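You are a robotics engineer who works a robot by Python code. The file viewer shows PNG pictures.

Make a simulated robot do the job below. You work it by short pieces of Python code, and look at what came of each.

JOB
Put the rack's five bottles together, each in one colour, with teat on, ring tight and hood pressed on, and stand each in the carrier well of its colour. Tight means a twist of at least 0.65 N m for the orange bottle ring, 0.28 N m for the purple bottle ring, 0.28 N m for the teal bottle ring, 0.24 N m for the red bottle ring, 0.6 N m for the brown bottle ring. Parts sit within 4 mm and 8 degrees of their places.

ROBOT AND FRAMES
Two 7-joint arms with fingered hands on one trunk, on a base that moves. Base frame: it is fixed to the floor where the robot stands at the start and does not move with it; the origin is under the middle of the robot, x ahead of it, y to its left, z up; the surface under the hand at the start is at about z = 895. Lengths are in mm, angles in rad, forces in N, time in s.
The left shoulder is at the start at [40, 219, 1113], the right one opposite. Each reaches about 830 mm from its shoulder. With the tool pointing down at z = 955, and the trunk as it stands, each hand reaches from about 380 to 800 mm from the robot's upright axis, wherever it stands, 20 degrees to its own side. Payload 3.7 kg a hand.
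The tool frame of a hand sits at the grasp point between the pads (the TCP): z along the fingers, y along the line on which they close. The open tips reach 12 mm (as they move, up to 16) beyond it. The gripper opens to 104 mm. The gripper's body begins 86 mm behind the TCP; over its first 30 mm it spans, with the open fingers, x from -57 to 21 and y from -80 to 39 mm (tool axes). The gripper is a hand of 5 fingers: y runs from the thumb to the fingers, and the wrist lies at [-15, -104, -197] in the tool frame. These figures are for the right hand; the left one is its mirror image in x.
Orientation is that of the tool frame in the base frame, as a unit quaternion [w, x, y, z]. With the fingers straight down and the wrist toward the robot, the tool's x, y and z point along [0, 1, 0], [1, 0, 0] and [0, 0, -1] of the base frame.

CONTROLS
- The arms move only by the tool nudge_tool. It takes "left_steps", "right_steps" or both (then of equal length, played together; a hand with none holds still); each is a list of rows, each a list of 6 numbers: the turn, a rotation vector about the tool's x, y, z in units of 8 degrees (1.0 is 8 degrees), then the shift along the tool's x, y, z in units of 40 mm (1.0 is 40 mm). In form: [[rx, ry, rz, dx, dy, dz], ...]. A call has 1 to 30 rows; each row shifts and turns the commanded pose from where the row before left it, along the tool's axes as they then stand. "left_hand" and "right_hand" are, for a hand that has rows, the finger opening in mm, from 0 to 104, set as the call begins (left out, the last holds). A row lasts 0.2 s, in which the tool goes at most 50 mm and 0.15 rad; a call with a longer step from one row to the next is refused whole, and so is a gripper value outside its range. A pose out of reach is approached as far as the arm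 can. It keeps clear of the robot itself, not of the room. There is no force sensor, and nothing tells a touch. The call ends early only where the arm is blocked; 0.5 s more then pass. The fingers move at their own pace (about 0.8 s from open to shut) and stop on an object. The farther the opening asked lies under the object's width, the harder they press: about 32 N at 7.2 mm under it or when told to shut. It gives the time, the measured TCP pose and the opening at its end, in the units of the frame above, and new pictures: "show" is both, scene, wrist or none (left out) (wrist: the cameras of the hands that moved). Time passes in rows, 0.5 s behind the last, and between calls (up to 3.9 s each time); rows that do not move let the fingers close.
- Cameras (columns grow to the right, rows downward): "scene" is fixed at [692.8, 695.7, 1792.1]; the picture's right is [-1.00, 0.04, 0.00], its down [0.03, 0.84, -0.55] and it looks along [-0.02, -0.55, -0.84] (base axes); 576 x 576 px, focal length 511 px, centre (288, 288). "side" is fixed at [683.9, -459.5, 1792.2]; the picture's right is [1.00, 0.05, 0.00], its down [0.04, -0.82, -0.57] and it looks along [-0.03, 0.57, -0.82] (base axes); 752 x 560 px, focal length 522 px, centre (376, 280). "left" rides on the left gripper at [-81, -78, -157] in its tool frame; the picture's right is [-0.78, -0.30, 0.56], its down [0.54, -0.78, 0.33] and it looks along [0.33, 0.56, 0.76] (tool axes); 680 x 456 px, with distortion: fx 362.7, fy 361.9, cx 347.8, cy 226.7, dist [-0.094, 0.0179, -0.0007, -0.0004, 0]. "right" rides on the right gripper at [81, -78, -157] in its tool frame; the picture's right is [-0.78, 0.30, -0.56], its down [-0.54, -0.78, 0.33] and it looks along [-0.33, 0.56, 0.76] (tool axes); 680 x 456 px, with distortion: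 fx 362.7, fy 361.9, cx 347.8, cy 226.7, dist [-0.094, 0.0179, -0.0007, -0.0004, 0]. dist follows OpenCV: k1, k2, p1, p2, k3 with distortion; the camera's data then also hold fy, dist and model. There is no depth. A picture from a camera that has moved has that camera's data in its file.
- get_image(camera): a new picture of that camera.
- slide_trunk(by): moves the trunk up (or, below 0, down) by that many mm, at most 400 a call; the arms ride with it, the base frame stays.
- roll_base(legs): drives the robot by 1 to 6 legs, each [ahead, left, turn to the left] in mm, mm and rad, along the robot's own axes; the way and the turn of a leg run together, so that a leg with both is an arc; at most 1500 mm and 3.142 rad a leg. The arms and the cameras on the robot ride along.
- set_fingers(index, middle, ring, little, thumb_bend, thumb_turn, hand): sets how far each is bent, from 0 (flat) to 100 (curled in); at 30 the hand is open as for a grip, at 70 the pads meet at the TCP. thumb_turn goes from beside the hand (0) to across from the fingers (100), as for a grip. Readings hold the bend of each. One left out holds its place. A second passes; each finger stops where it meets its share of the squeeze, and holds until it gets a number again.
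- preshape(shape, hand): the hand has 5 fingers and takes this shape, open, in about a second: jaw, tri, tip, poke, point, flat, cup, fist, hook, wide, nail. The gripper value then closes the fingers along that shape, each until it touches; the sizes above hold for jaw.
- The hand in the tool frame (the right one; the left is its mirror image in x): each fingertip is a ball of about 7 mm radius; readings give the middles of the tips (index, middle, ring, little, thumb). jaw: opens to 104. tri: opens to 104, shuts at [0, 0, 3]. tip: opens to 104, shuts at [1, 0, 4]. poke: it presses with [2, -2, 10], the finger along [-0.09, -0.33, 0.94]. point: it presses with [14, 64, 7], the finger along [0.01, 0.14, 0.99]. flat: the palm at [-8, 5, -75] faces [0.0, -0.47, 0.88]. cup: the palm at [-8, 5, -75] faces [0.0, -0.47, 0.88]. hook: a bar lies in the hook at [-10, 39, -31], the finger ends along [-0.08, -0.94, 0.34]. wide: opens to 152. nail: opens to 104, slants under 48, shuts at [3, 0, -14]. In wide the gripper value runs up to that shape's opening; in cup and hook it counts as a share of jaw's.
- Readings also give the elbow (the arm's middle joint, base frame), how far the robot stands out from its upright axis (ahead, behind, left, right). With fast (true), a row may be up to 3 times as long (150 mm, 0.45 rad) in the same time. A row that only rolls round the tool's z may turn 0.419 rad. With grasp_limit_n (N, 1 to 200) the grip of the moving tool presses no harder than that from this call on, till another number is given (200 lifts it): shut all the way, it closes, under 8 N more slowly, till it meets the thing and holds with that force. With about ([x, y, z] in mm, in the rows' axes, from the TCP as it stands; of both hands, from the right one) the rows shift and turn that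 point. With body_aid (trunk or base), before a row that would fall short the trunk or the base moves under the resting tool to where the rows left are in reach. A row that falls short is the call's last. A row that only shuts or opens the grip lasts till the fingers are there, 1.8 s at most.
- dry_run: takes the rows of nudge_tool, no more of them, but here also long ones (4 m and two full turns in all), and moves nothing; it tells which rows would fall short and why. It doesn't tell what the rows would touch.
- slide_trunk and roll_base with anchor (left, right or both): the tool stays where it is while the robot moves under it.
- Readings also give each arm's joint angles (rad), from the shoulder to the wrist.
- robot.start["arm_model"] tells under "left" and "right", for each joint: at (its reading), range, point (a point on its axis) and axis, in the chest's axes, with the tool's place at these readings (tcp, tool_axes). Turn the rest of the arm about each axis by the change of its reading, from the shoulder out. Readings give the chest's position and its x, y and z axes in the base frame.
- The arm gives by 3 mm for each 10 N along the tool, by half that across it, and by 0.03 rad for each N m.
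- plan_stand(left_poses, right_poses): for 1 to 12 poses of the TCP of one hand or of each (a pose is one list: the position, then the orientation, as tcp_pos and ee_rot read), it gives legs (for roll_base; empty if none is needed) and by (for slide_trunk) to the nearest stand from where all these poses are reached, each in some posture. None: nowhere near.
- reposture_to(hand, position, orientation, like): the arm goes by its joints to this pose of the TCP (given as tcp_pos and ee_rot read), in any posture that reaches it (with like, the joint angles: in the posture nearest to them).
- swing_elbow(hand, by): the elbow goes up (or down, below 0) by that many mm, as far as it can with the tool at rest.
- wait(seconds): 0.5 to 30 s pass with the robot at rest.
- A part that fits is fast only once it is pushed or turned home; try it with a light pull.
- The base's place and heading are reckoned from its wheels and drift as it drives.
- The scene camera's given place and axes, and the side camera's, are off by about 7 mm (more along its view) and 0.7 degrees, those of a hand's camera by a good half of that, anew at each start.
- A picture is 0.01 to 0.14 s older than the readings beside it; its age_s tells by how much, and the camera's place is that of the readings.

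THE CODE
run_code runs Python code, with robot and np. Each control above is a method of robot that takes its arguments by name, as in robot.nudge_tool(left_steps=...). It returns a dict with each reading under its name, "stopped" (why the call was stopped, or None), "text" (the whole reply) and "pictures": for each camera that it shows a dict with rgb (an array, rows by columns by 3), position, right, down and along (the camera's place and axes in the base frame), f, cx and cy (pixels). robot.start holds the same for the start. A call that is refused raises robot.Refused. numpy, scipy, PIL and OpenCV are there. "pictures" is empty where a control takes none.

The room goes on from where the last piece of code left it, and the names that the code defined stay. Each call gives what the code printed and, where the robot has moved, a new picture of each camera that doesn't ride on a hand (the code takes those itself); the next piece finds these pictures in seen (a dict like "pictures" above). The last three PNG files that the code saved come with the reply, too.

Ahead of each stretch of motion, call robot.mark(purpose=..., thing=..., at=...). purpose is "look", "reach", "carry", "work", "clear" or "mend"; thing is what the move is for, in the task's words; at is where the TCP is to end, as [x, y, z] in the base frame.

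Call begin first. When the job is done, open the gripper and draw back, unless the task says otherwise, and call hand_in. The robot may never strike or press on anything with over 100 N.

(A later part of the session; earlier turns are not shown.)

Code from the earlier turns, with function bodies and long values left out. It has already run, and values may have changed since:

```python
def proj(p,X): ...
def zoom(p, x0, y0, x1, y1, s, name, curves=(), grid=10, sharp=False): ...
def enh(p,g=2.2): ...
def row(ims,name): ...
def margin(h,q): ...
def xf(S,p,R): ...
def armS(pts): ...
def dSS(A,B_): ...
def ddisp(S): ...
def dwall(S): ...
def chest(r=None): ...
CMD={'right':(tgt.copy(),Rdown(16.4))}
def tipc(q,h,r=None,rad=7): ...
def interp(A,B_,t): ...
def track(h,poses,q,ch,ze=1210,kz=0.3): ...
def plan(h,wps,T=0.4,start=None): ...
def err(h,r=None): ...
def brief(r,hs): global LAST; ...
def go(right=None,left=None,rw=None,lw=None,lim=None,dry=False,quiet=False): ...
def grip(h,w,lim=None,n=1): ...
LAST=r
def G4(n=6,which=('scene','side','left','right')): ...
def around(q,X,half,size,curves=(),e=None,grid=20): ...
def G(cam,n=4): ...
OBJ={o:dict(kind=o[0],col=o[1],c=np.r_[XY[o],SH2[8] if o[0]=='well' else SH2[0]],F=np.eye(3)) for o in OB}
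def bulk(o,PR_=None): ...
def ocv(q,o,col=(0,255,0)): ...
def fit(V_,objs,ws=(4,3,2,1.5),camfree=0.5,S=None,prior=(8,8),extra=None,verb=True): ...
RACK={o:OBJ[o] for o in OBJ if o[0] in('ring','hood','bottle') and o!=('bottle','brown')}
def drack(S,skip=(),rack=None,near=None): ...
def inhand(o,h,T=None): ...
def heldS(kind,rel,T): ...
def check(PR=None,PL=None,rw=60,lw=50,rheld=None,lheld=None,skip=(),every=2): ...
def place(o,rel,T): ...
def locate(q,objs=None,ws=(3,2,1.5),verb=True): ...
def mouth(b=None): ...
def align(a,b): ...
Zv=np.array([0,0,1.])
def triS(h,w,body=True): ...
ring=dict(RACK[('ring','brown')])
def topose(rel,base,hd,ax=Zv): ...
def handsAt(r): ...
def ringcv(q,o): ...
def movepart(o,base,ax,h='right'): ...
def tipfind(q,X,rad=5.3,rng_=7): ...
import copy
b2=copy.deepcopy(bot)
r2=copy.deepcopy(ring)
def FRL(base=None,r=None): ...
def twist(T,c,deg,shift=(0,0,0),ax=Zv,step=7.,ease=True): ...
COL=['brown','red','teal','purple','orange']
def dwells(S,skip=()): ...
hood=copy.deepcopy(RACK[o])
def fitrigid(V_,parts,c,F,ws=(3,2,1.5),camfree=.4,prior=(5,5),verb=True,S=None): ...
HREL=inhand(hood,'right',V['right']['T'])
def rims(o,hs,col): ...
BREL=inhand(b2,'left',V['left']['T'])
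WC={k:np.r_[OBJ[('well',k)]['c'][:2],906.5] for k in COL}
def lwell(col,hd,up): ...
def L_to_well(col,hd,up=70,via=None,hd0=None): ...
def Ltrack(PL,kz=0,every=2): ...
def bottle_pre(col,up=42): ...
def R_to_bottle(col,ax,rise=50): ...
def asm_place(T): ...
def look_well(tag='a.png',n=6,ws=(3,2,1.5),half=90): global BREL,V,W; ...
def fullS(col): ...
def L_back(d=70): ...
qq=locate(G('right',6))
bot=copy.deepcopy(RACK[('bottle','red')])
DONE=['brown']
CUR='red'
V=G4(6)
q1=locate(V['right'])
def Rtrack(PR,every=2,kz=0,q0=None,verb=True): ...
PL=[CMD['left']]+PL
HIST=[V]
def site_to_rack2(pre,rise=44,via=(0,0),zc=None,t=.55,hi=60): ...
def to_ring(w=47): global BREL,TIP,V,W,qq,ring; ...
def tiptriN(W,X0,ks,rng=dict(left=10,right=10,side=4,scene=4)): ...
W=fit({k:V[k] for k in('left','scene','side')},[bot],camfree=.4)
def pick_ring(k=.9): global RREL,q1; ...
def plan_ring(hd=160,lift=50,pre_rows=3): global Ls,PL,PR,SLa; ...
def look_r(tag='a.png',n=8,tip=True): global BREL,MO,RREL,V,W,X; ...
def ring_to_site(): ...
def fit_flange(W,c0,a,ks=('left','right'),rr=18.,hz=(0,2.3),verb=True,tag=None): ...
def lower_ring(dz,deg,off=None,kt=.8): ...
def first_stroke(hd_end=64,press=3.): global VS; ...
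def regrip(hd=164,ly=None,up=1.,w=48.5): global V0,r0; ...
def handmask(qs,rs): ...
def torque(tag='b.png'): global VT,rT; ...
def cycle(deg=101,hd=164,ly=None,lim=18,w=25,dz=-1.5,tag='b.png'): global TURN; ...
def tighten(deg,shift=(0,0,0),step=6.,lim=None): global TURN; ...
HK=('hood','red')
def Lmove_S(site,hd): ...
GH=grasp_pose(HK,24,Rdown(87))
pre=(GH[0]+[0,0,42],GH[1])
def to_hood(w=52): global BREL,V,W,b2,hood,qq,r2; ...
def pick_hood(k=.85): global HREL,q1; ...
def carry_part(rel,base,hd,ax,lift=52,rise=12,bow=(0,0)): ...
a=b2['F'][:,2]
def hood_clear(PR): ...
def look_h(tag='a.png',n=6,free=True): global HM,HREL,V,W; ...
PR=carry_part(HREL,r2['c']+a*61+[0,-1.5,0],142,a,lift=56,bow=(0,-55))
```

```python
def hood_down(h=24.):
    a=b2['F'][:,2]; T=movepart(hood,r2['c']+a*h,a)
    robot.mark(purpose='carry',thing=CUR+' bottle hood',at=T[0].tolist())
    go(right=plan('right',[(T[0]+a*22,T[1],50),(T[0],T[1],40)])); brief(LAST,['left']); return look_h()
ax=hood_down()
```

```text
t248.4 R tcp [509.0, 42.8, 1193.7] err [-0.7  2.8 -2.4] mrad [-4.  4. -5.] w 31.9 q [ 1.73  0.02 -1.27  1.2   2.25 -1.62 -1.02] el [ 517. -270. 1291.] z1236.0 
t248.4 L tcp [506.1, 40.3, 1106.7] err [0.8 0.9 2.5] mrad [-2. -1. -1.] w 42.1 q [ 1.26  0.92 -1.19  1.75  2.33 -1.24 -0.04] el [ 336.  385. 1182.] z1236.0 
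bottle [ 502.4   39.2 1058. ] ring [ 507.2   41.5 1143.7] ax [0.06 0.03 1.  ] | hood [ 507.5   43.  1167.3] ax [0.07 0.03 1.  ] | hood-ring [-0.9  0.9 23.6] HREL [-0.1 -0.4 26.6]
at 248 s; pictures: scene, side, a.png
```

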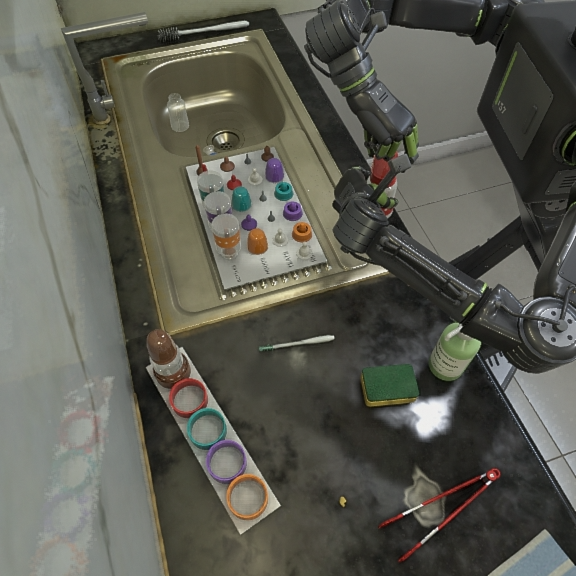

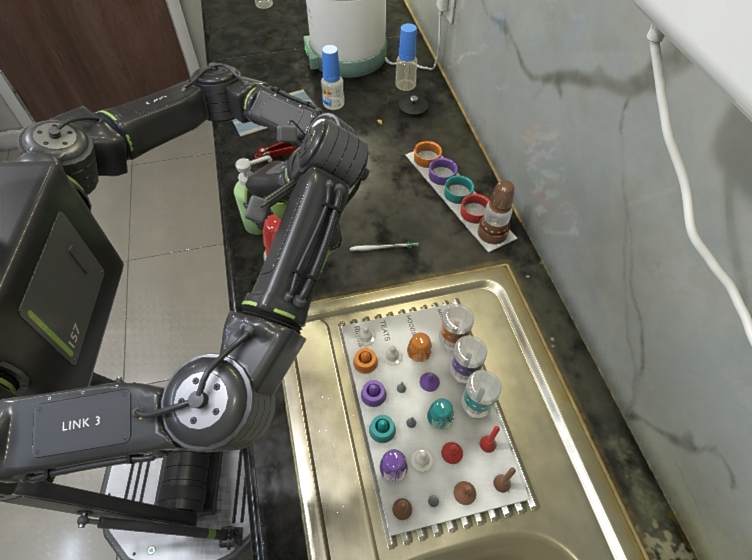

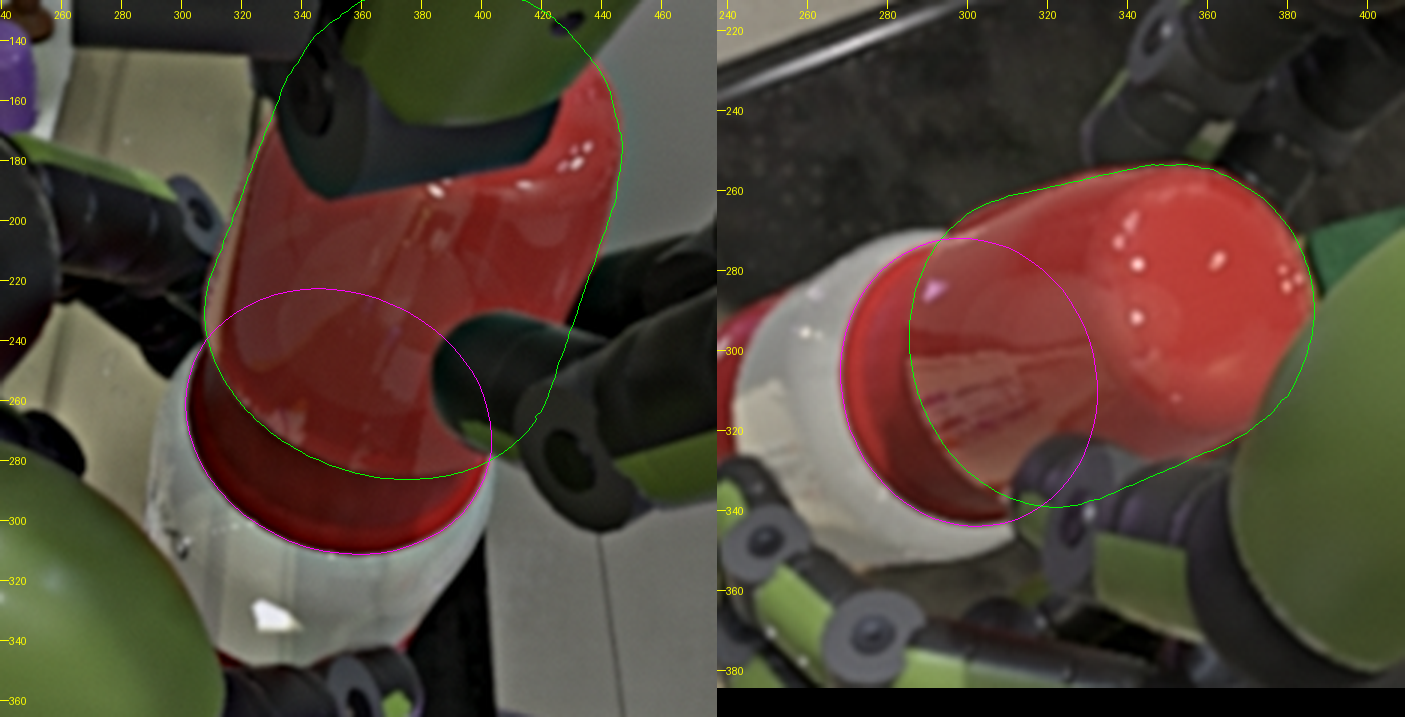

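```python
def hood_in(to=11.,deg=8):
    a=b2['F'][:,2]; h=HM[2]; T1=movepart(hood,r2['c']+a*(h-1),a); c=T1[0]+T1[1]@HREL[0]
    PR=[T1]+twist(T1,c,-deg,-a*(h-1-to),ax=a,step=deg/4.)
    robot.mark(purpose='work',thing=CUR+' bottle hood',at=PR[-1][0].tolist())
    go(right=PR); brief(LAST,['left']); return look_h(free=False)
E1={h:err(h)[0] for h in('right','left')}
ax=hood_in(); print(FRL(E1))
```

```text
t250.1 R tcp [509.3, 42.2, 1183.3] err [-0.2  3.3 -0.2] mrad [ 7.  1. -3.] w 31.6 q [ 1.71  0.09 -1.29  1.32  2.19 -1.51 -0.89] el [ 522. -289. 1286.] z1236.0 
t250.1 L tcp [503.2, 41.0, 1105.3] err [-2.1  1.6  1.1] mrad [ 1.  0. -4.] w 42.2 q [ 1.26  0.92 -1.19  1.75  2.32 -1.24 -0.04] el [ 338.  381. 1180.] z1236.0 
bottle [ 501.2   38.8 1056.5] ring [ 506.9   42.3 1142.1] ax [0.07 0.04 1.  ] | hood [ 508.1   42.3 1157.1] ax [0.05 0.02 1.  ] | hood-ring [ 0.1 -0.6 15. ] HREL [-0.1 -0.4 26.6]
[array([2.9, 3.3, 7.2]), array([-14.3,   8.2,  -4.2])]
at 250 s; pictures: scene, side, a.png
```

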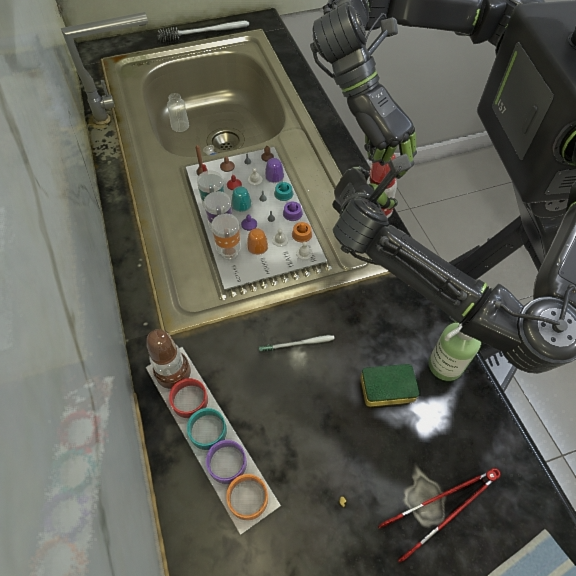

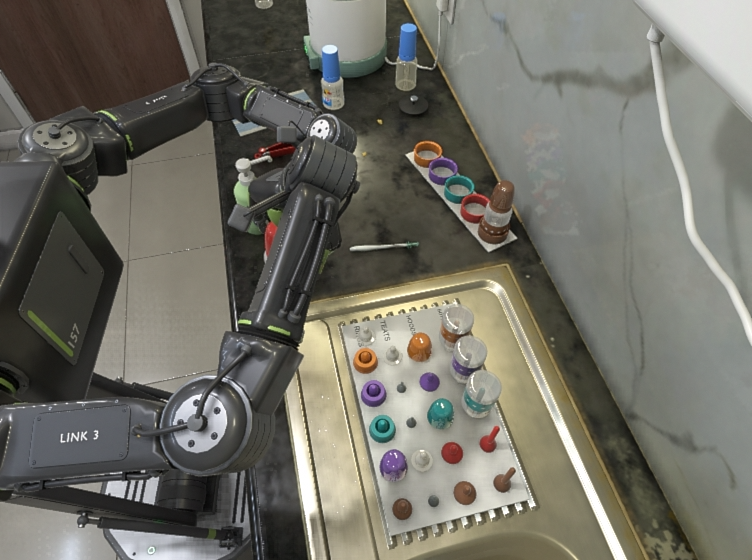

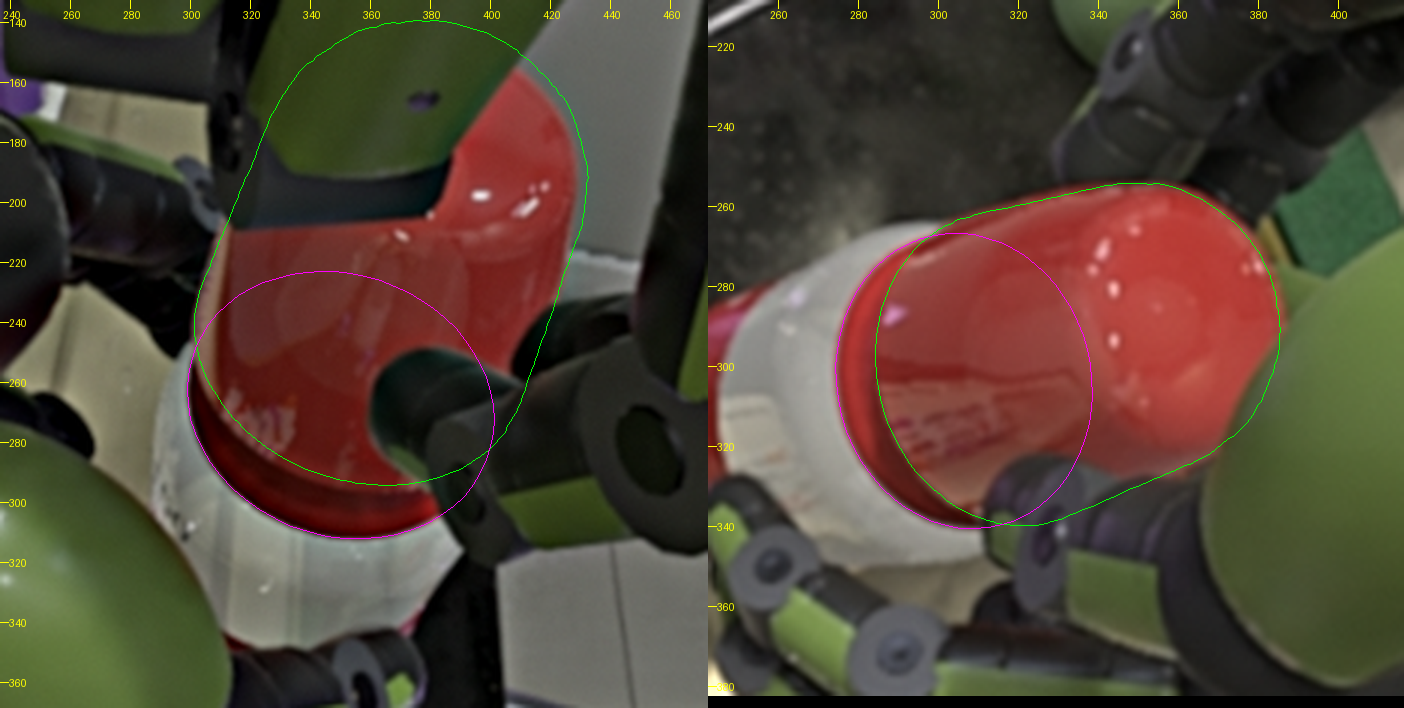

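```python
def hood_press(d=12.5,pull=19.5):
    global VP
    p,R=CMD['right']; a=b2['F'][:,2].copy(); tgt=p-a*d; V_a=V
    robot.mark(purpose='work',thing=CUR+' bottle hood',at=tgt.tolist())
    go(right=plan('right',[(tgt,R,18)],T=.2),lim=200); brief(LAST,['left']); look_h(None,free=False); print(FRL(E1)); V_b=V
    tgt=tgt+a*pull
    robot.mark(purpose='work',thing=CUR+' bottle hood',at=tgt.tolist())
    go(right=plan('right',[(tgt,R,28)],T=.2)); brief(LAST,['left']); look_h(free=False); print(FRL(E1))
    row([zoom(enh(v['left'],1.8),285,245,405,325,4,None,[],grid=20) for v in (V_a,V_b,V)],'b.png')
    row([zoom(v['right'],260,255,335,350,5,None,[],grid=20) for v in (V_a,V_b,V)],'c.png')
hood_press()
```

```text
t251.5 R tcp [509.0, 41.2, 1175.9] err [0.3 2.8 4.8] mrad [ 7.  1. -5.] w 31.5 q [ 1.7   0.09 -1.29  1.34  2.18 -1.49 -0.89] el [ 519. -293. 1282.] z1236.0 
t251.5 L tcp [503.2, 40.3, 1102.4] err [-2.1  0.9 -1.8] mrad [ 3.  1. -3.] w 41.2 q [ 1.25  0.92 -1.19  1.76  2.32 -1.24 -0.04] el [ 336.  382. 1181.] z1236.0 
bottle [ 501.2   40.5 1050.6] ring [ 506.5   41.1 1136.3] ax [0.06 0.01 1.  ] | hood [ 507.9   41.4 1150.1] ax [0.05 0.01 1.  ] | hood-ring [ 0.5  0.2 13.8] HREL [-0.1 -0.4 26.6]
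[array([ 5.8, -0.2, 24.1]), array([ -9.7,   6.7, -18.9])]
t252.8 R tcp [510.8, 43.2, 1186.5] err [ 0.9  4.  -4. ] mrad [-2.  2. -1.] w 30.1 q [ 1.73  0.08 -1.3   1.29  2.22 -1.52 -0.9 ] el [ 518. -291. 1290.] z1233.5 
t252.8 L tcp [506.0, 39.8, 1109.0] err [0.7 0.4 4.8] mrad [-5. -3. -3.] w 41.9 q [ 1.27  0.92 -1.18  1.75  2.33 -1.25 -0.04] el [ 336.  382. 1183.] z1233.5 
bottle [ 501.2   38.9 1060.2] ring [ 508.5   41.7 1145.7] ax [0.09 0.03 1.  ] | hood [ 509.9   42.1 1159.5] ax [0.05 0.02 1.  ] | hood-ring [ 0.2 -0.1 13.8] HREL [-0.1 -0.4 26.6]
[array([10.3,  8.3, -5.6]), array([-3.2, -5.1, 12.8])]
at 253 s; pictures: scene, side, a.png, b.png, c.png
```

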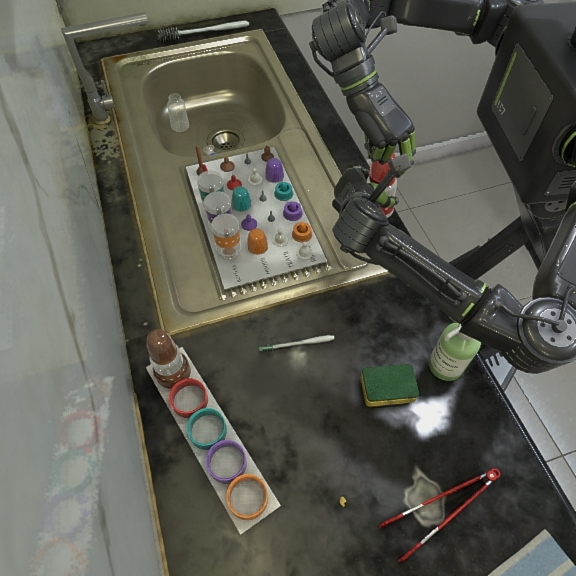

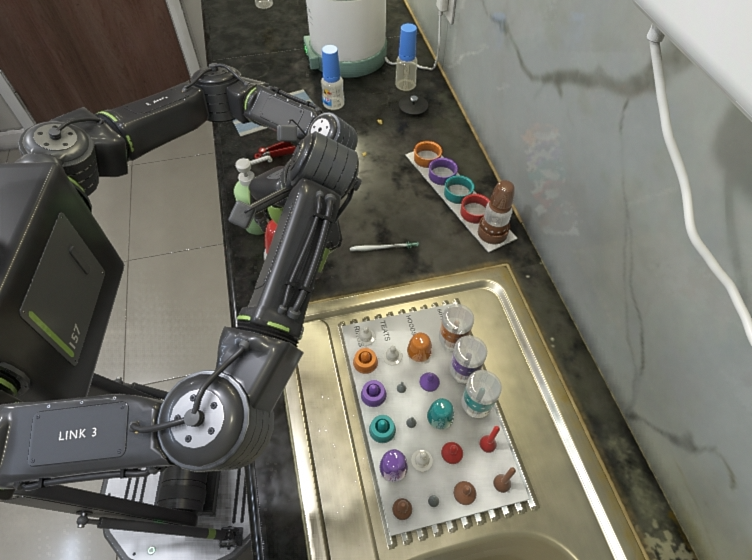

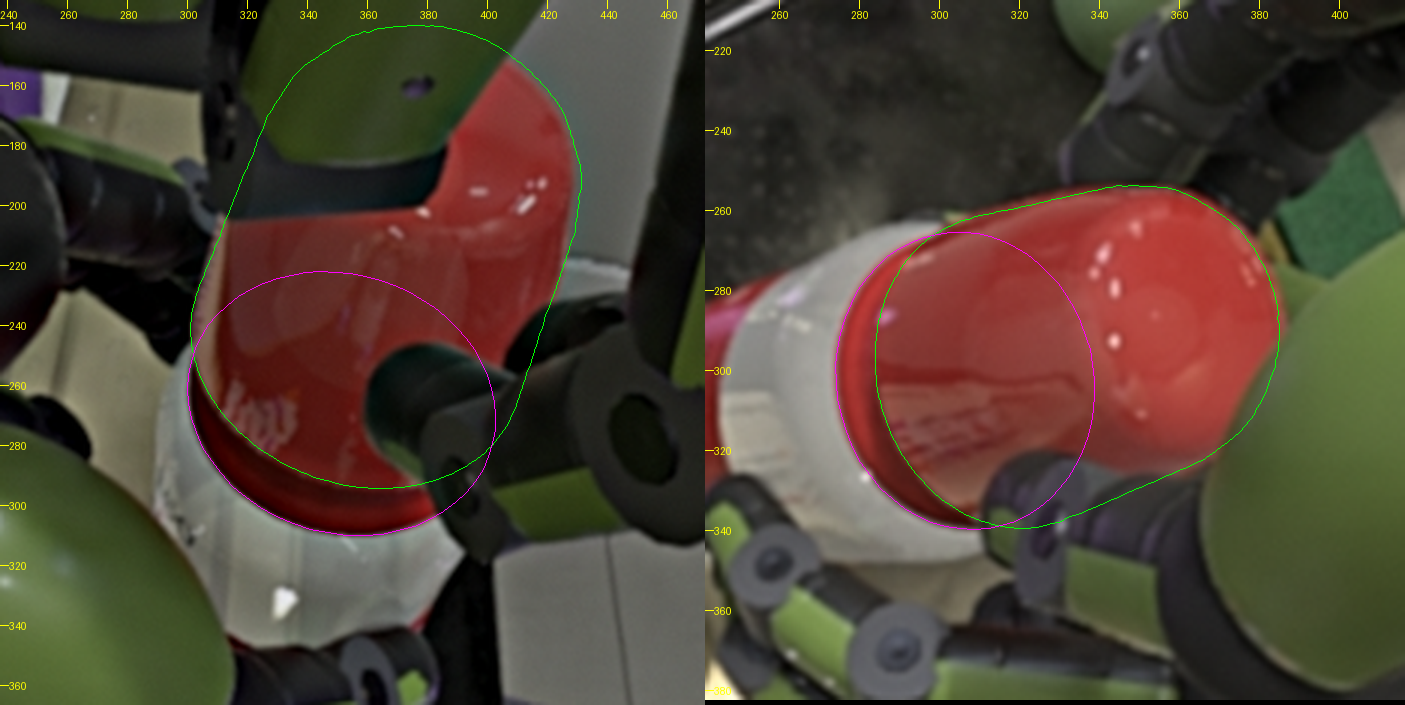

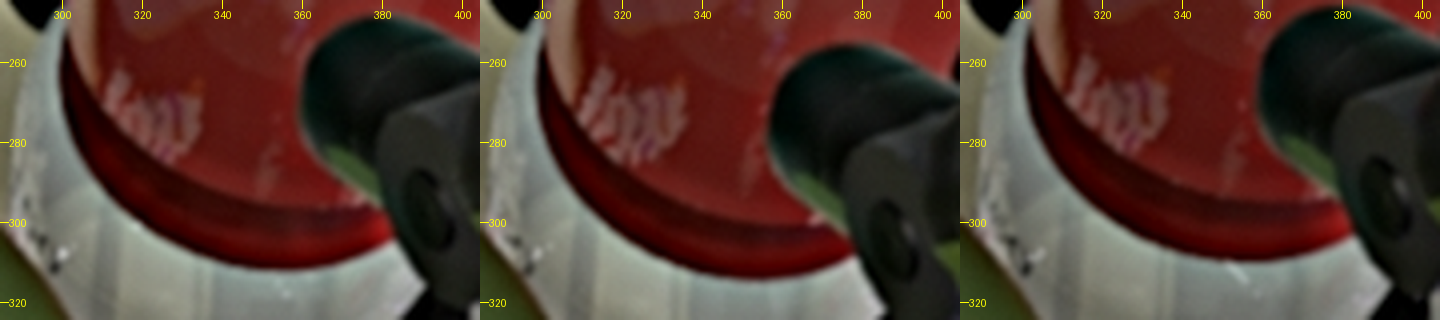

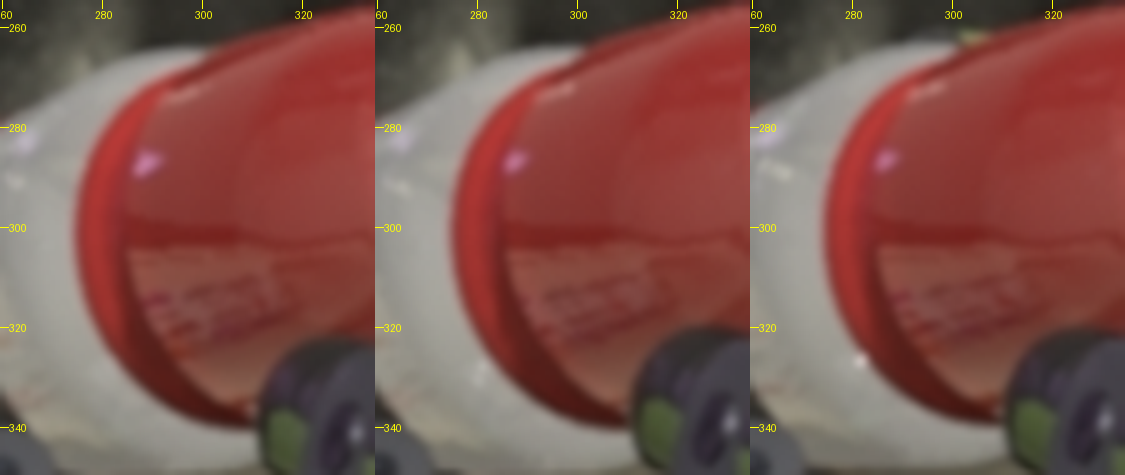

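```python
def doneS(): return np.vstack([fullS(k) for k in DONE])
def well_scan(hds=(-10,-15,-20,-25,-30,-35,-45)):
    for hd in hds:
        PL_=L_to_well(CUR,hd,62); T=lwell(CUR,hd,0); q_=np.array(LAST['left_joint angles']); Q,e,pt=track('left',PL_+[T],q_,chest(),kz=0); S=xf(triS('left',72),*T); A=armS(pt)
        print(hd,'done',round(dSS(np.vstack([S,A]),doneS())),'wells',round(dwells(S)),'wall',round(dwall(np.vstack([S,A]))),'disp',round(ddisp(A)),'el',pt[3].round(),'q',Q[-1].round(2),'mg',round(min(margin('left',q) for q in Q)*100),'err',round(e,1))
BREL=inhand(b2,'left',V['left']['T']); print(BREL[0],BREL[1][:,2]); well_scan()
```

```text
[34.24 -1.59 34.55] [-0.71  0.01 -0.7 ]
-10 done 9 wells 9 wall 58 disp 3 el [ 412.  299. 1143.] q [ 1.23  0.55 -1.37  0.79  0.42 -0.8   2.26] mg 52 err 0.0
-15 done 12 wells 10 wall 55 disp 2 el [ 406.  308. 1144.] q [ 1.22  0.59 -1.37  0.8   0.48 -0.71  2.17] mg 55 err 0.0
-20 done 16 wells 10 wall 52 disp 3 el [ 402.  314. 1145.] q [ 1.22  0.61 -1.37  0.79  0.56 -0.62  2.05] mg 55 err 0.0
-25 done 20 wells 10 wall 50 disp 4 el [ 399.  318. 1147.] q [ 1.23  0.63 -1.38  0.77  0.68 -0.53  1.89] mg 55 err 0.0
-30 done 23 wells 10 wall 48 disp 6 el [ 399.  320. 1149.] q [ 1.24  0.63 -1.39  0.72  0.87 -0.44  1.66] mg 55 err 0.0
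-35 done 27 wells 10 wall 46 disp 7 el [ 401.  318. 1150.] q [ 1.24  0.63 -1.4   0.65  1.16 -0.38  1.33] mg 55 err 0.0
-45 done 34 wells 10 wall 43 disp 6 el [ 418.  293. 1146.] q [ 1.23  0.53 -1.17  0.36  1.78 -0.46  0.4 ] mg 33 err 0.0
at 253 s; pictures: none, as the robot has not moved
```

```python
NXT='teal'
def plan_well(hd,up=75):
    global PR,PL
    PR=[CMD['right']]+R_to_bottle(NXT,b2['F'][:,2]); PL=[CMD['left']]*5+L_to_well(CUR,hd,up)
    print(Rtrack(PR,verb=False)); check(PR,PL,rw=62,lw=54,lheld=('full',BREL))
    print('done',[round(dSS(np.vstack([xf(triS('left',54),*T),heldS('full',BREL,T)]),doneS())) for T in PL])
plan_well(-25); Ltrack(PL,every=3)
```

```text
(np.float64(0.1189444014042004), np.float64(0.4197822789171717), np.float64(2.002377717244915e-08), array([ 1.68,  0.23, -1.85,  0.92,  1.45, -0.88,  0.62]), array([ 523.43, -334.8 , 1263.78]), np.float64(-0.8776776200852208))
25 rows
  R-L [12, 14, 21, 33, 35, 31, 34, 45, 62, 83, 106, 130, 151, 173, 199, 224, 251, 271, 272, 277, 286, 297, 306, 312, 314]
  R-rack [256, 261, 274, 290, 296, 293, 289, 284, 272, 256, 242, 229, 209, 186, 160, 137, 116, 97, 78, 58, 38, 22, 16, 16, 16]
  L-rack 136  disp 39  chest 136  mgR 42  mgL 54  ikerr 0
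  end R [ 1.68  0.23 -1.85  0.92  1.45 -0.88  0.62] [ 523. -335. 1264.] L [ 1.34  0.7  -1.37  0.91  0.76 -0.68  1.82] [ 393.  337. 1179.]
done [318, 318, 318, 318, 318, 321, 329, 333, 321, 308, 292, 279, 256, 231, 204, 178, 152, 127, 100, 67, 39, 23, 17, 16, 16]
0 [ 505.   39. 1104.] hd -145 q [ 1.26  0.92 -1.19  1.74  2.32 -1.24 -0.04] el [ 338.  383. 1177.] disp 51 rack 161 wall 363 mg 54 e 0.0
3 [ 505.   39. 1104.] hd -145 q [ 1.26  0.92 -1.19  1.74  2.32 -1.24 -0.04] el [ 338.  383. 1177.] disp 51 rack 161 wall 363 mg 54 e 0.0
6 [ 517.   51. 1104.] hd -137 q [ 1.26  0.99 -1.19  1.79  2.28 -1.15  0.02] el [ 320.  395. 1182.] disp 59 rack 153 wall 372 mg 58 e 0.0
9 [ 558.   88. 1104.] hd -114 q [ 1.28  1.16 -1.21  1.9   2.1  -0.89  0.27] el [ 274.  419. 1198.] disp 80 rack 138 wall 383 mg 61 e 0.0
12 [ 615.  138. 1104.] hd -91 q [ 1.33  1.24 -1.28  1.9   1.81 -0.7   0.67] el [ 254.  427. 1209.] disp 90 rack 144 wall 328 mg 61 e 0.0
15 [ 685.  200. 1101.] hd -68 q [ 1.38  1.2  -1.35  1.81  1.35 -0.65  1.22] el [ 265.  424. 1213.] disp 89 rack 170 wall 253 mg 70 e 0.0
18 [ 763.  268. 1091.] hd -46 q [ 1.38  1.06 -1.36  1.59  0.95 -0.75  1.67] el [ 307.  406. 1205.] disp 79 rack 200 wall 174 mg 93 e 0.0
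21 [ 841.  336. 1063.] hd -29 q [ 1.37  0.82 -1.36  1.16  0.77 -0.78  1.83] el [ 368.  364. 1192.] disp 55 rack 255 wall 87 mg 112 e 0.0
24 [ 867.  359. 1030.] hd -25 q [ 1.34  0.7  -1.37  0.91  0.76 -0.68  1.82] el [ 393.  337. 1179.] disp 39 rack 272 wall 56 mg 87 e 0.0
at 253 s; pictures: none, as the robot has not moved
```

```python
robot.mark(purpose='carry',thing=CUR+' bottle',at=PL[-1][0].tolist())
go(right=PR,left=PL,rw=62)
r=robot.swing_elbow(hand='left',by=45); brief(r,['left'])
look_well()
```

```text
t259.9 R tcp [845.9, -103.1, 1030.0] err [ 1.5  2.4 -2. ] mrad [ 2. -1. -2.] w 61.6 q [ 1.67  0.23 -1.82  0.92  1.42 -0.89  0.63] el [ 520. -335. 1261.] z1234.8 
t259.9 L tcp [868.0, 358.1, 1033.0] err [ 1.  -1.3  2.8] mrad [ 0. -0. -2.] w 41.2 q [ 1.33  0.71 -1.34  0.93  0.75 -0.7   1.81] el [ 391.  336. 1183.] z1234.8 
t261.1 L tcp [868.2, 358.5, 1033.4] err [ 1.2 -0.9  3.2] mrad [-2. -2. -2.] w 41.2 q [ 1.56  0.7  -1.85  0.92  0.93 -0.55  2.02] el [ 398.  335. 1225.] z1235.8 
left well offset [-1.67  0.4 ] 63; scene well offset [-0.07 -0.  ] 209; side well offset [0.28 0.18] 150; 
rigid base [868.3 359.5 982.5] axis [-0.03 -0.01  1.  ] moved [-1.6  0.4 -1.7 -1.7 -0.1] sd [0.2 0.3 0.3 0.3 0.4] cost/n 0.049 off [[0.0, 0.0], [0.0, -0.0]]
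rigid base [869.2 359.4 982.2] axis [-0.02 -0.    1.  ] moved [ 1.   0.4 -0.3  0.3  0.3] sd [0.2 0.2 0.2 0.2 0.1] cost/n 0.086 off [[-0.2, 0.3], [-0.4, 0.4], [0.6, -0.1]]
base-well fixed cams [ 1.4  1.1 76. ] all [ 2.3  1.1 75.7] BREL [35.5 -0.2 36.1] [-0.7  -0.   -0.72]
at 261 s; pictures: scene, side, a.png
```

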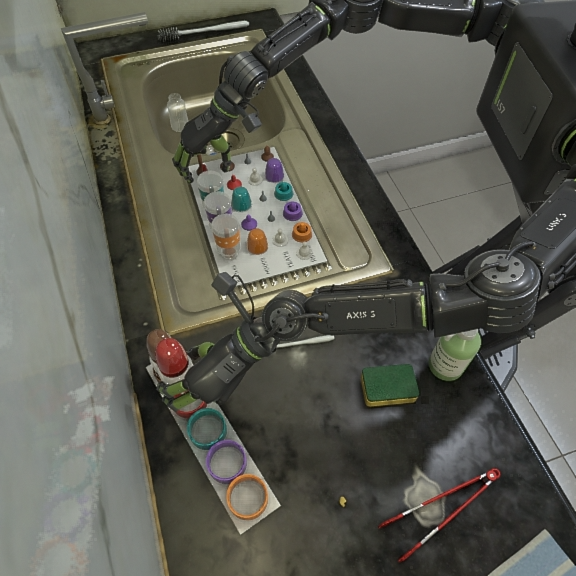

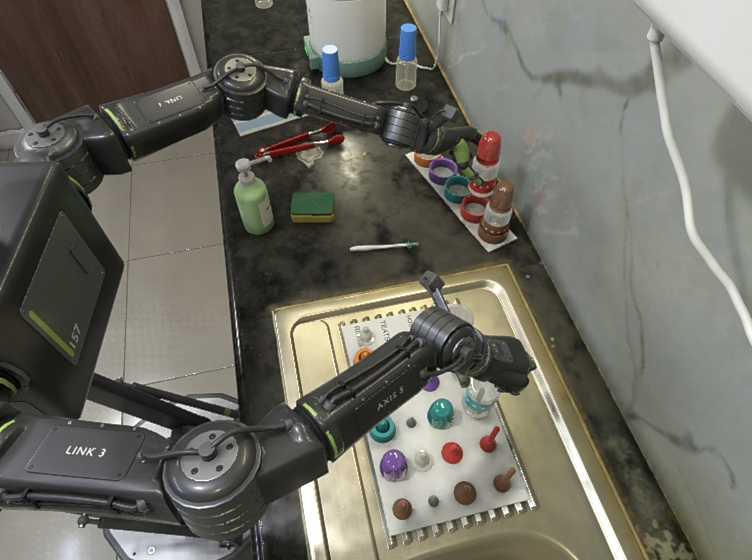

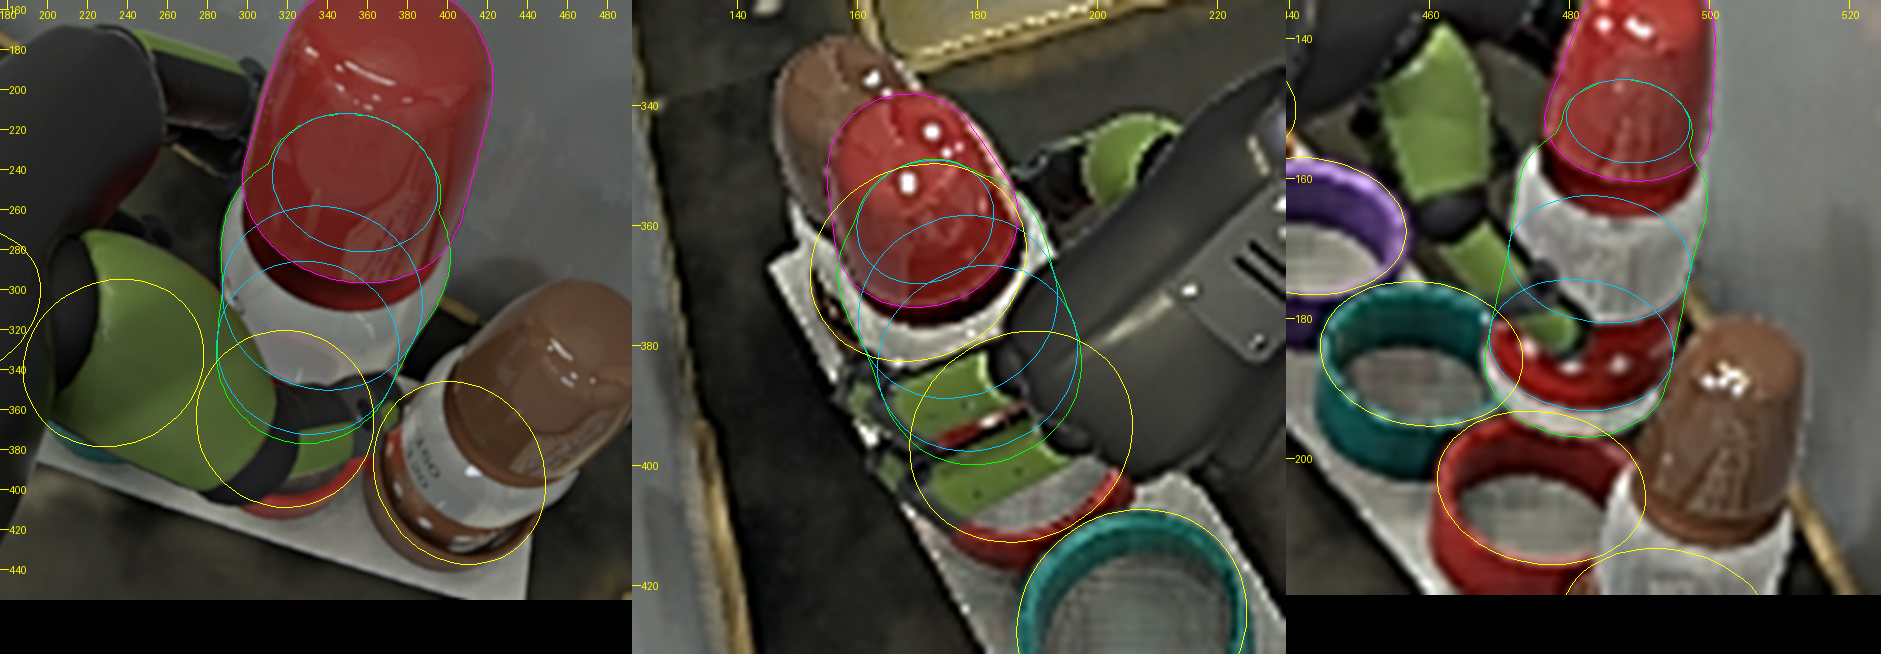

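```python
def well_rim(bias=(-.5,-.2,.3)):
    b2['c']=b2['c']+bias; T=movepart(b2,WC[CUR]+[0,0,31],Zv,'left'); Ltrack([T,(T[0]-[0,0,31],T[1])],every=1)
    robot.mark(purpose='carry',thing=CUR+' bottle',at=(T[0]-[0,0,31]).tolist())
    go(left=plan('left',[(T[0]+[0,0,18],T[1],65),(T[0],T[1],45)])); look_well(half=70)
well_rim()
```

```text
0 [866. 359. 985.] hd -26 q [ 1.47  0.65 -1.86  0.82  0.93 -0.48  2.03] el [ 407.  324. 1203.] disp 56 rack 270 wall 57 mg 71 e 0.0
1 [866. 359. 954.] hd -26 q [ 1.4   0.61 -1.86  0.74  0.9  -0.43  2.07] el [ 412.  314. 1185.] disp 39 rack 265 wall 57 mg 71 e 0.0
t262.8 L tcp [866.6, 359.9, 985.3] err [0.3 1.3 0.1] mrad [-0.  3. -1.] w 41.2 q [ 1.46  0.66 -1.83  0.84  0.91 -0.5   2.03] el [ 403.  329. 1207.] z1235.8 
left well offset [-0.45  0.29] 102; scene well offset [-0.12  0.12] 186; side well offset [0.25 0.18] 93; 
rigid base [865.3 359.8 936.5] axis [ 0.   -0.01  1.  ] moved [-0.8 -0.3  1.6 -0.1 -0.3] sd [0.2 0.3 0.4 0.3 0.4] cost/n 0.059 off [[0.0, 0.0], [0.0, -0.0]]
rigid base [867.  360.1 935.5] axis [-0.01 -0.01  1.  ] moved [ 1.1  0.4 -1.  -0.5  0.3] sd [0.2 0.2 0.2 0.2 0.1] cost/n 0.086 off [[-0.1, 0.1], [-0.1, 0.4], [0.4, 0.2]]
base-well fixed cams [-1.6  1.4 30. ] all [ 0.1  1.8 29. ] BREL [34.5  0.6 36.1] [-0.69 -0.01 -0.72]
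at 263 s; pictures: scene, side, a.png
```

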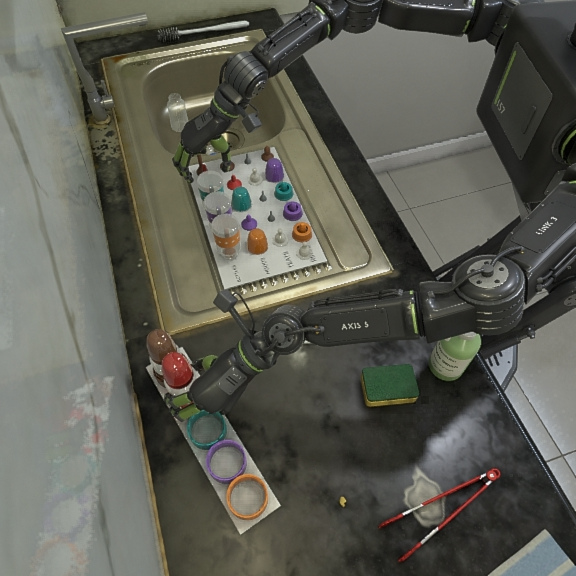

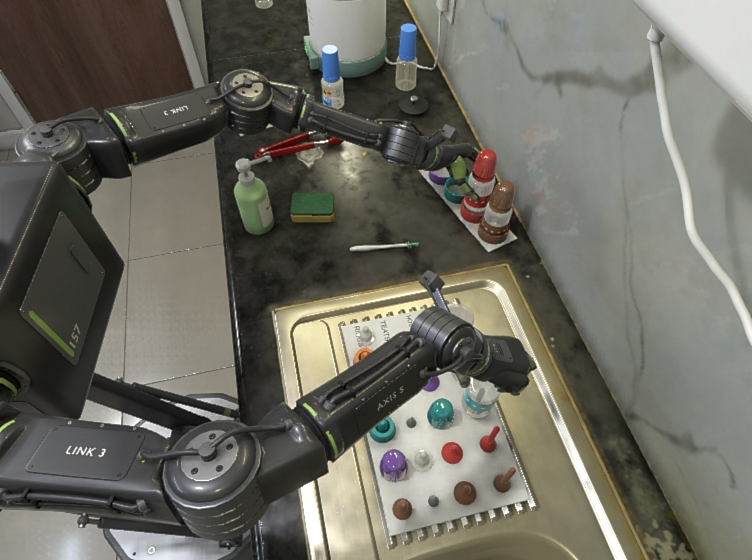

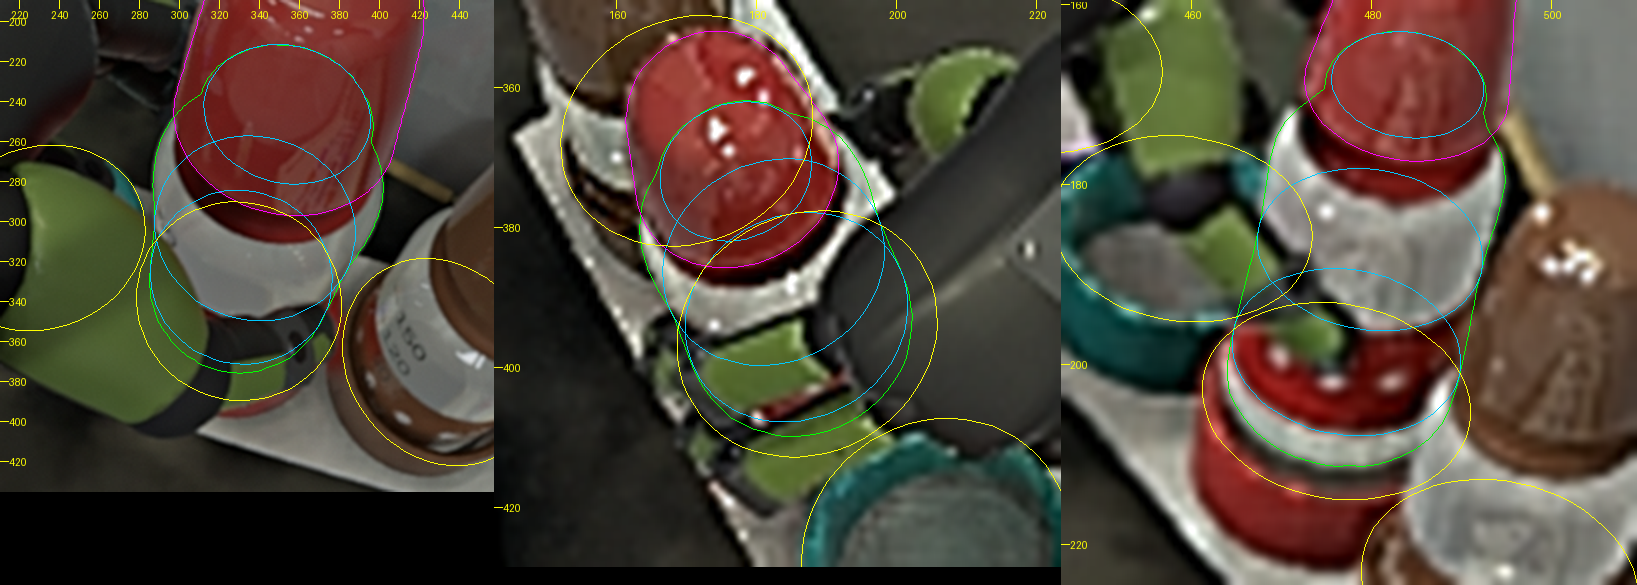

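```python
def well_down(off):
    p,R=CMD['left']; t1=p+[-off[0],-off[1],-2]; tgt=t1+[0,0,2-off[2]]
    robot.mark(purpose='carry',thing=CUR+' bottle',at=tgt.tolist())
    go(left=plan('left',[(t1,R,10),(t1-[0,0,8],R,22),(tgt,R,30)],T=.3)); look_well(half=70)
well_down((-.7,1.4,29.6))
```

```text
t265.2 L tcp [866.3, 356.1, 956.8] err [-0.7 -1.1  1.2] mrad [-1. -2. -1.] w 41.7 q [ 1.42  0.63 -1.86  0.8   0.86 -0.45  2.11] el [ 407.  320. 1191.] z1234.0 
left well offset [-2.01 -1.3 ] 156; scene well offset [-0.08  0.05] 177; side well offset [0.12 0.05] 93; 
rigid base [866.2 357.1 908.3] axis [-0.01 -0.01  1.  ] moved [-0.5  0.3  1.3 -0.2 -0.2] sd [0.3 0.4 0.4 0.4 0.5] cost/n 0.061 off [[0.0, 0.0], [0.0, 0.0]]
rigid base [867.4 356.4 907.4] axis [-0.02 -0.    1.  ] moved [ 0.9 -0.4 -0.8 -0.2  0.4] sd [0.2 0.2 0.2 0.3 0.1] cost/n 0.081 off [[-0.1, 0.0], [-0.1, 0.2], [0.3, 0.2]]
base-well fixed cams [-0.7 -1.2  1.8] all [ 0.5 -2.   0.9] BREL [33.6  0.7 36.3] [-0.69 -0.01 -0.73]
at 265 s; pictures: scene, side, a.png
```

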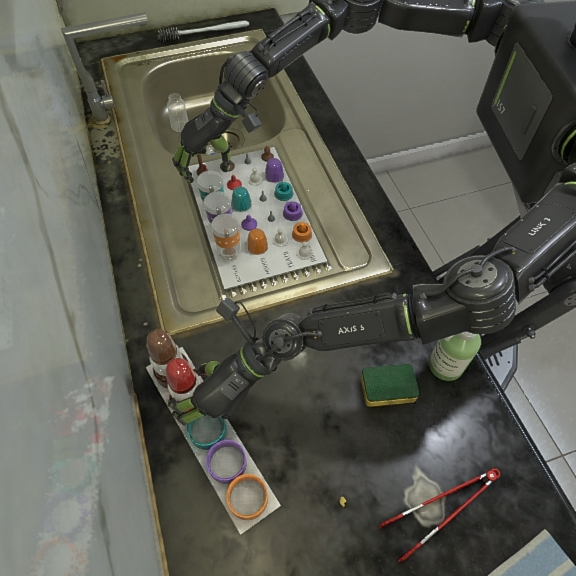

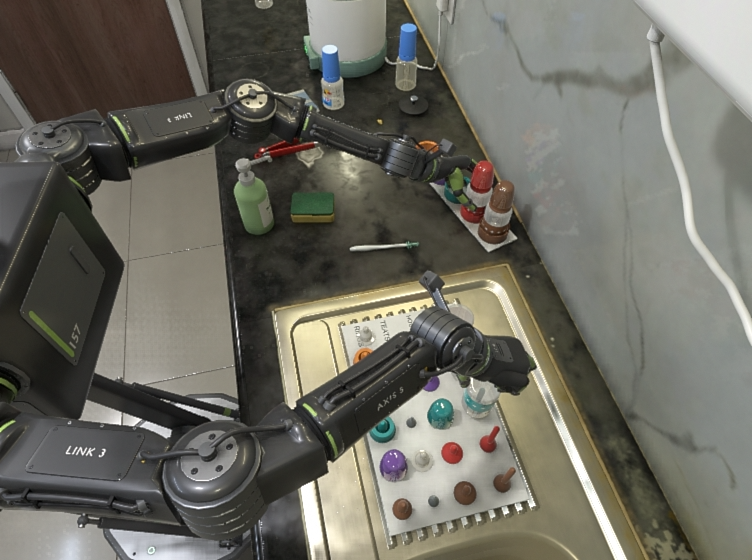

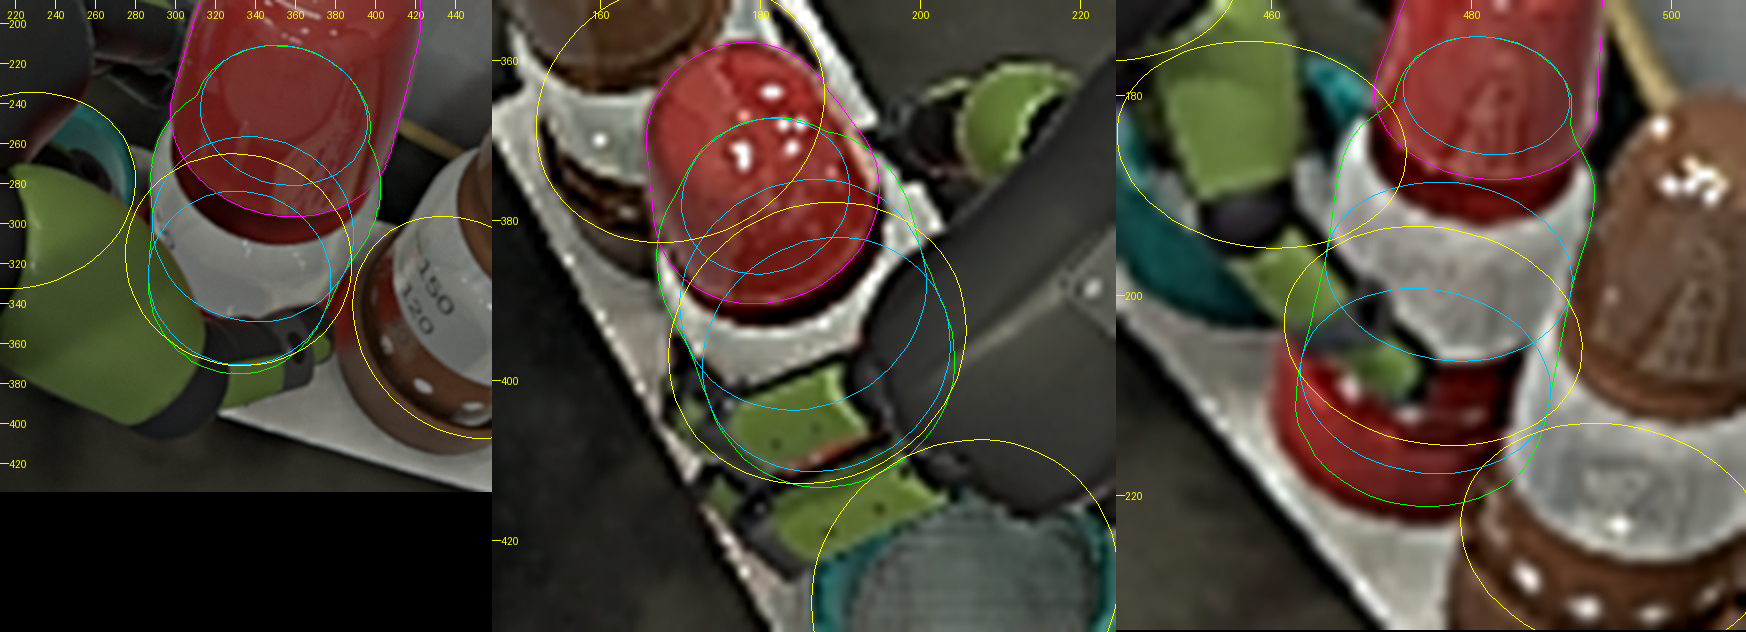

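```python
def release_and_next():
    global CUR,V,W,q1,bot,qq
    PLb=L_back(); S_all=np.vstack([doneS(),fullS(CUR)])
    cl=[round(dSS(xf(triS('left',72),*T),S_all),1) for T in PLb]; print('clear',cl,[round(dwells(xf(triS('left',72),*T)),1) for T in PLb])
    assert min(cl)>1.5
    PR=None
    if NXT:
        qq=locate(G('right',6)); bot=copy.deepcopy(RACK[('bottle',NXT)]); bot['prior']=(2,2); fit({'right':qq},[bot],ws=(2,1.5),camfree=.1)
        pre,g=bottle_pre(NXT); dxy=(qq['T'][0]-CMD['right'][0]); tgt=g[0]-dxy*[.85,.85,.6]+[0,0,-1.8]+(bot['c']-RACK[('bottle',NXT)]['c'])*[.7,.7,0]; p,R=CMD['right']
        PR=[CMD['right']]*2+plan('right',[(np.r_[tgt[:2],p[2]-12],R,60),(tgt,R,60)])
        print('R clear',drack(xf(triS('right',76),*g),[('bottle',NXT)],near=bot['c']))
    robot.mark(purpose='clear',thing=CUR+' bottle',at=PLb[-1][0].tolist())
    go(right=PR,left=PLb,rw=76 if NXT else None,lw=72)
    V=G4(6); bb=copy.deepcopy(b2); hh=copy.deepcopy(hood); rr=copy.deepcopy(r2)
    W=fitrigid({k:V[k] for k in('left','scene','side')},[(bb,0),(rr,86.),(hh,99.8)],WC[CUR]+[0,0,.4],np.eye(3),prior=(3,3)); print('in well',(bb['c']-WC[CUR]).round(1))
    ims=[around(W['left'],bb['c']+[0,0,70],110,600,ocv(W['left'],bb)+ocv(W['left'],hh,(255,0,255)),e=1.2),around(W['side'],bb['c']+[0,0,70],110,600,[],e=1.)]
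    DONE.append(CUR); CUR=NXT
    if NXT:
        q1=locate(V['right']); print('bottle in hand',inhand(bot,'right',q1['T'])[0].round(1)); ims.append(around(q1,bot['c']-[0,0,20],70,600,ocv(q1,bot)+tipc(q1,'right'),e=1.0))
    row(ims,'a.png')
release_and_next()
```

```text
clear [np.float64(6.3), np.float64(6.3), np.float64(6.4), np.float64(5.9), np.float64(11.0), np.float64(18.7), np.float64(25.4), np.float64(27.9)] [np.float64(8.3), np.float64(8.3), np.float64(11.4), np.float64(19.5), np.float64(30.1), np.float64(43.6), np.float64(54.3), np.float64(58.4)]
locate n 980 cost/n 0.036 true-read [ 0.6  0.2 -0.1] true-cmd [ 2.   3.5 -1.5] mrad [ 2.3  0.8 -3.5]
bottle teal c [ 843.4 -105.4 1006.7] axis [ 0. -0. -1.] moved [-0.4  0.1  0.7 -0.3  0. ] sd [0.2 0.1 0.3 0.2 0.2] n {'right': 256}
  cost/n 0.045 cam off {'right': [-0.0, 0.0]}
R clear (np.float64(27.041184250775835), ('hood', 'teal'))
t267.9 R tcp [844.3, -107.4, 987.9] err [ 1.9  0.9 -1.2] mrad [ 4. -1. -2.] w 75.2 q [ 1.61  0.24 -1.87  0.93  1.38 -0.81  0.68] el [ 522. -339. 1243.] z1236.0 
t267.9 L tcp [822.1, 376.6, 1006.2] err [-1.  -1.8  0.4] mrad [ 1.  3. -3.] w 72.2 q [ 1.52  0.86 -1.84  1.14  0.8  -0.58  2.13] el [ 360.  372. 1223.] z1236.0 
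rigid base [865.7 356.5 907.1] axis [ 0. -0.  1.] moved [-1.  -2.1  0.2  0.2  0.2] sd [0.3 0.3 0.3 0.1 0.2] cost/n 0.077 off [[-0.2, 0.0], [-0.1, 0.4], [0.5, 0.4]]
in well [-1.2 -1.9  0.6]
locate n 1259 cost/n 0.043 true-read [-0.2 -0.2 -1. ] true-cmd [ 1.4  1.8 -2.2] mrad [ 2.   1.1 -2.7]
bottle in hand [  1.2  -0.1 -19.8]
at 268 s; pictures: scene, side, a.png
```

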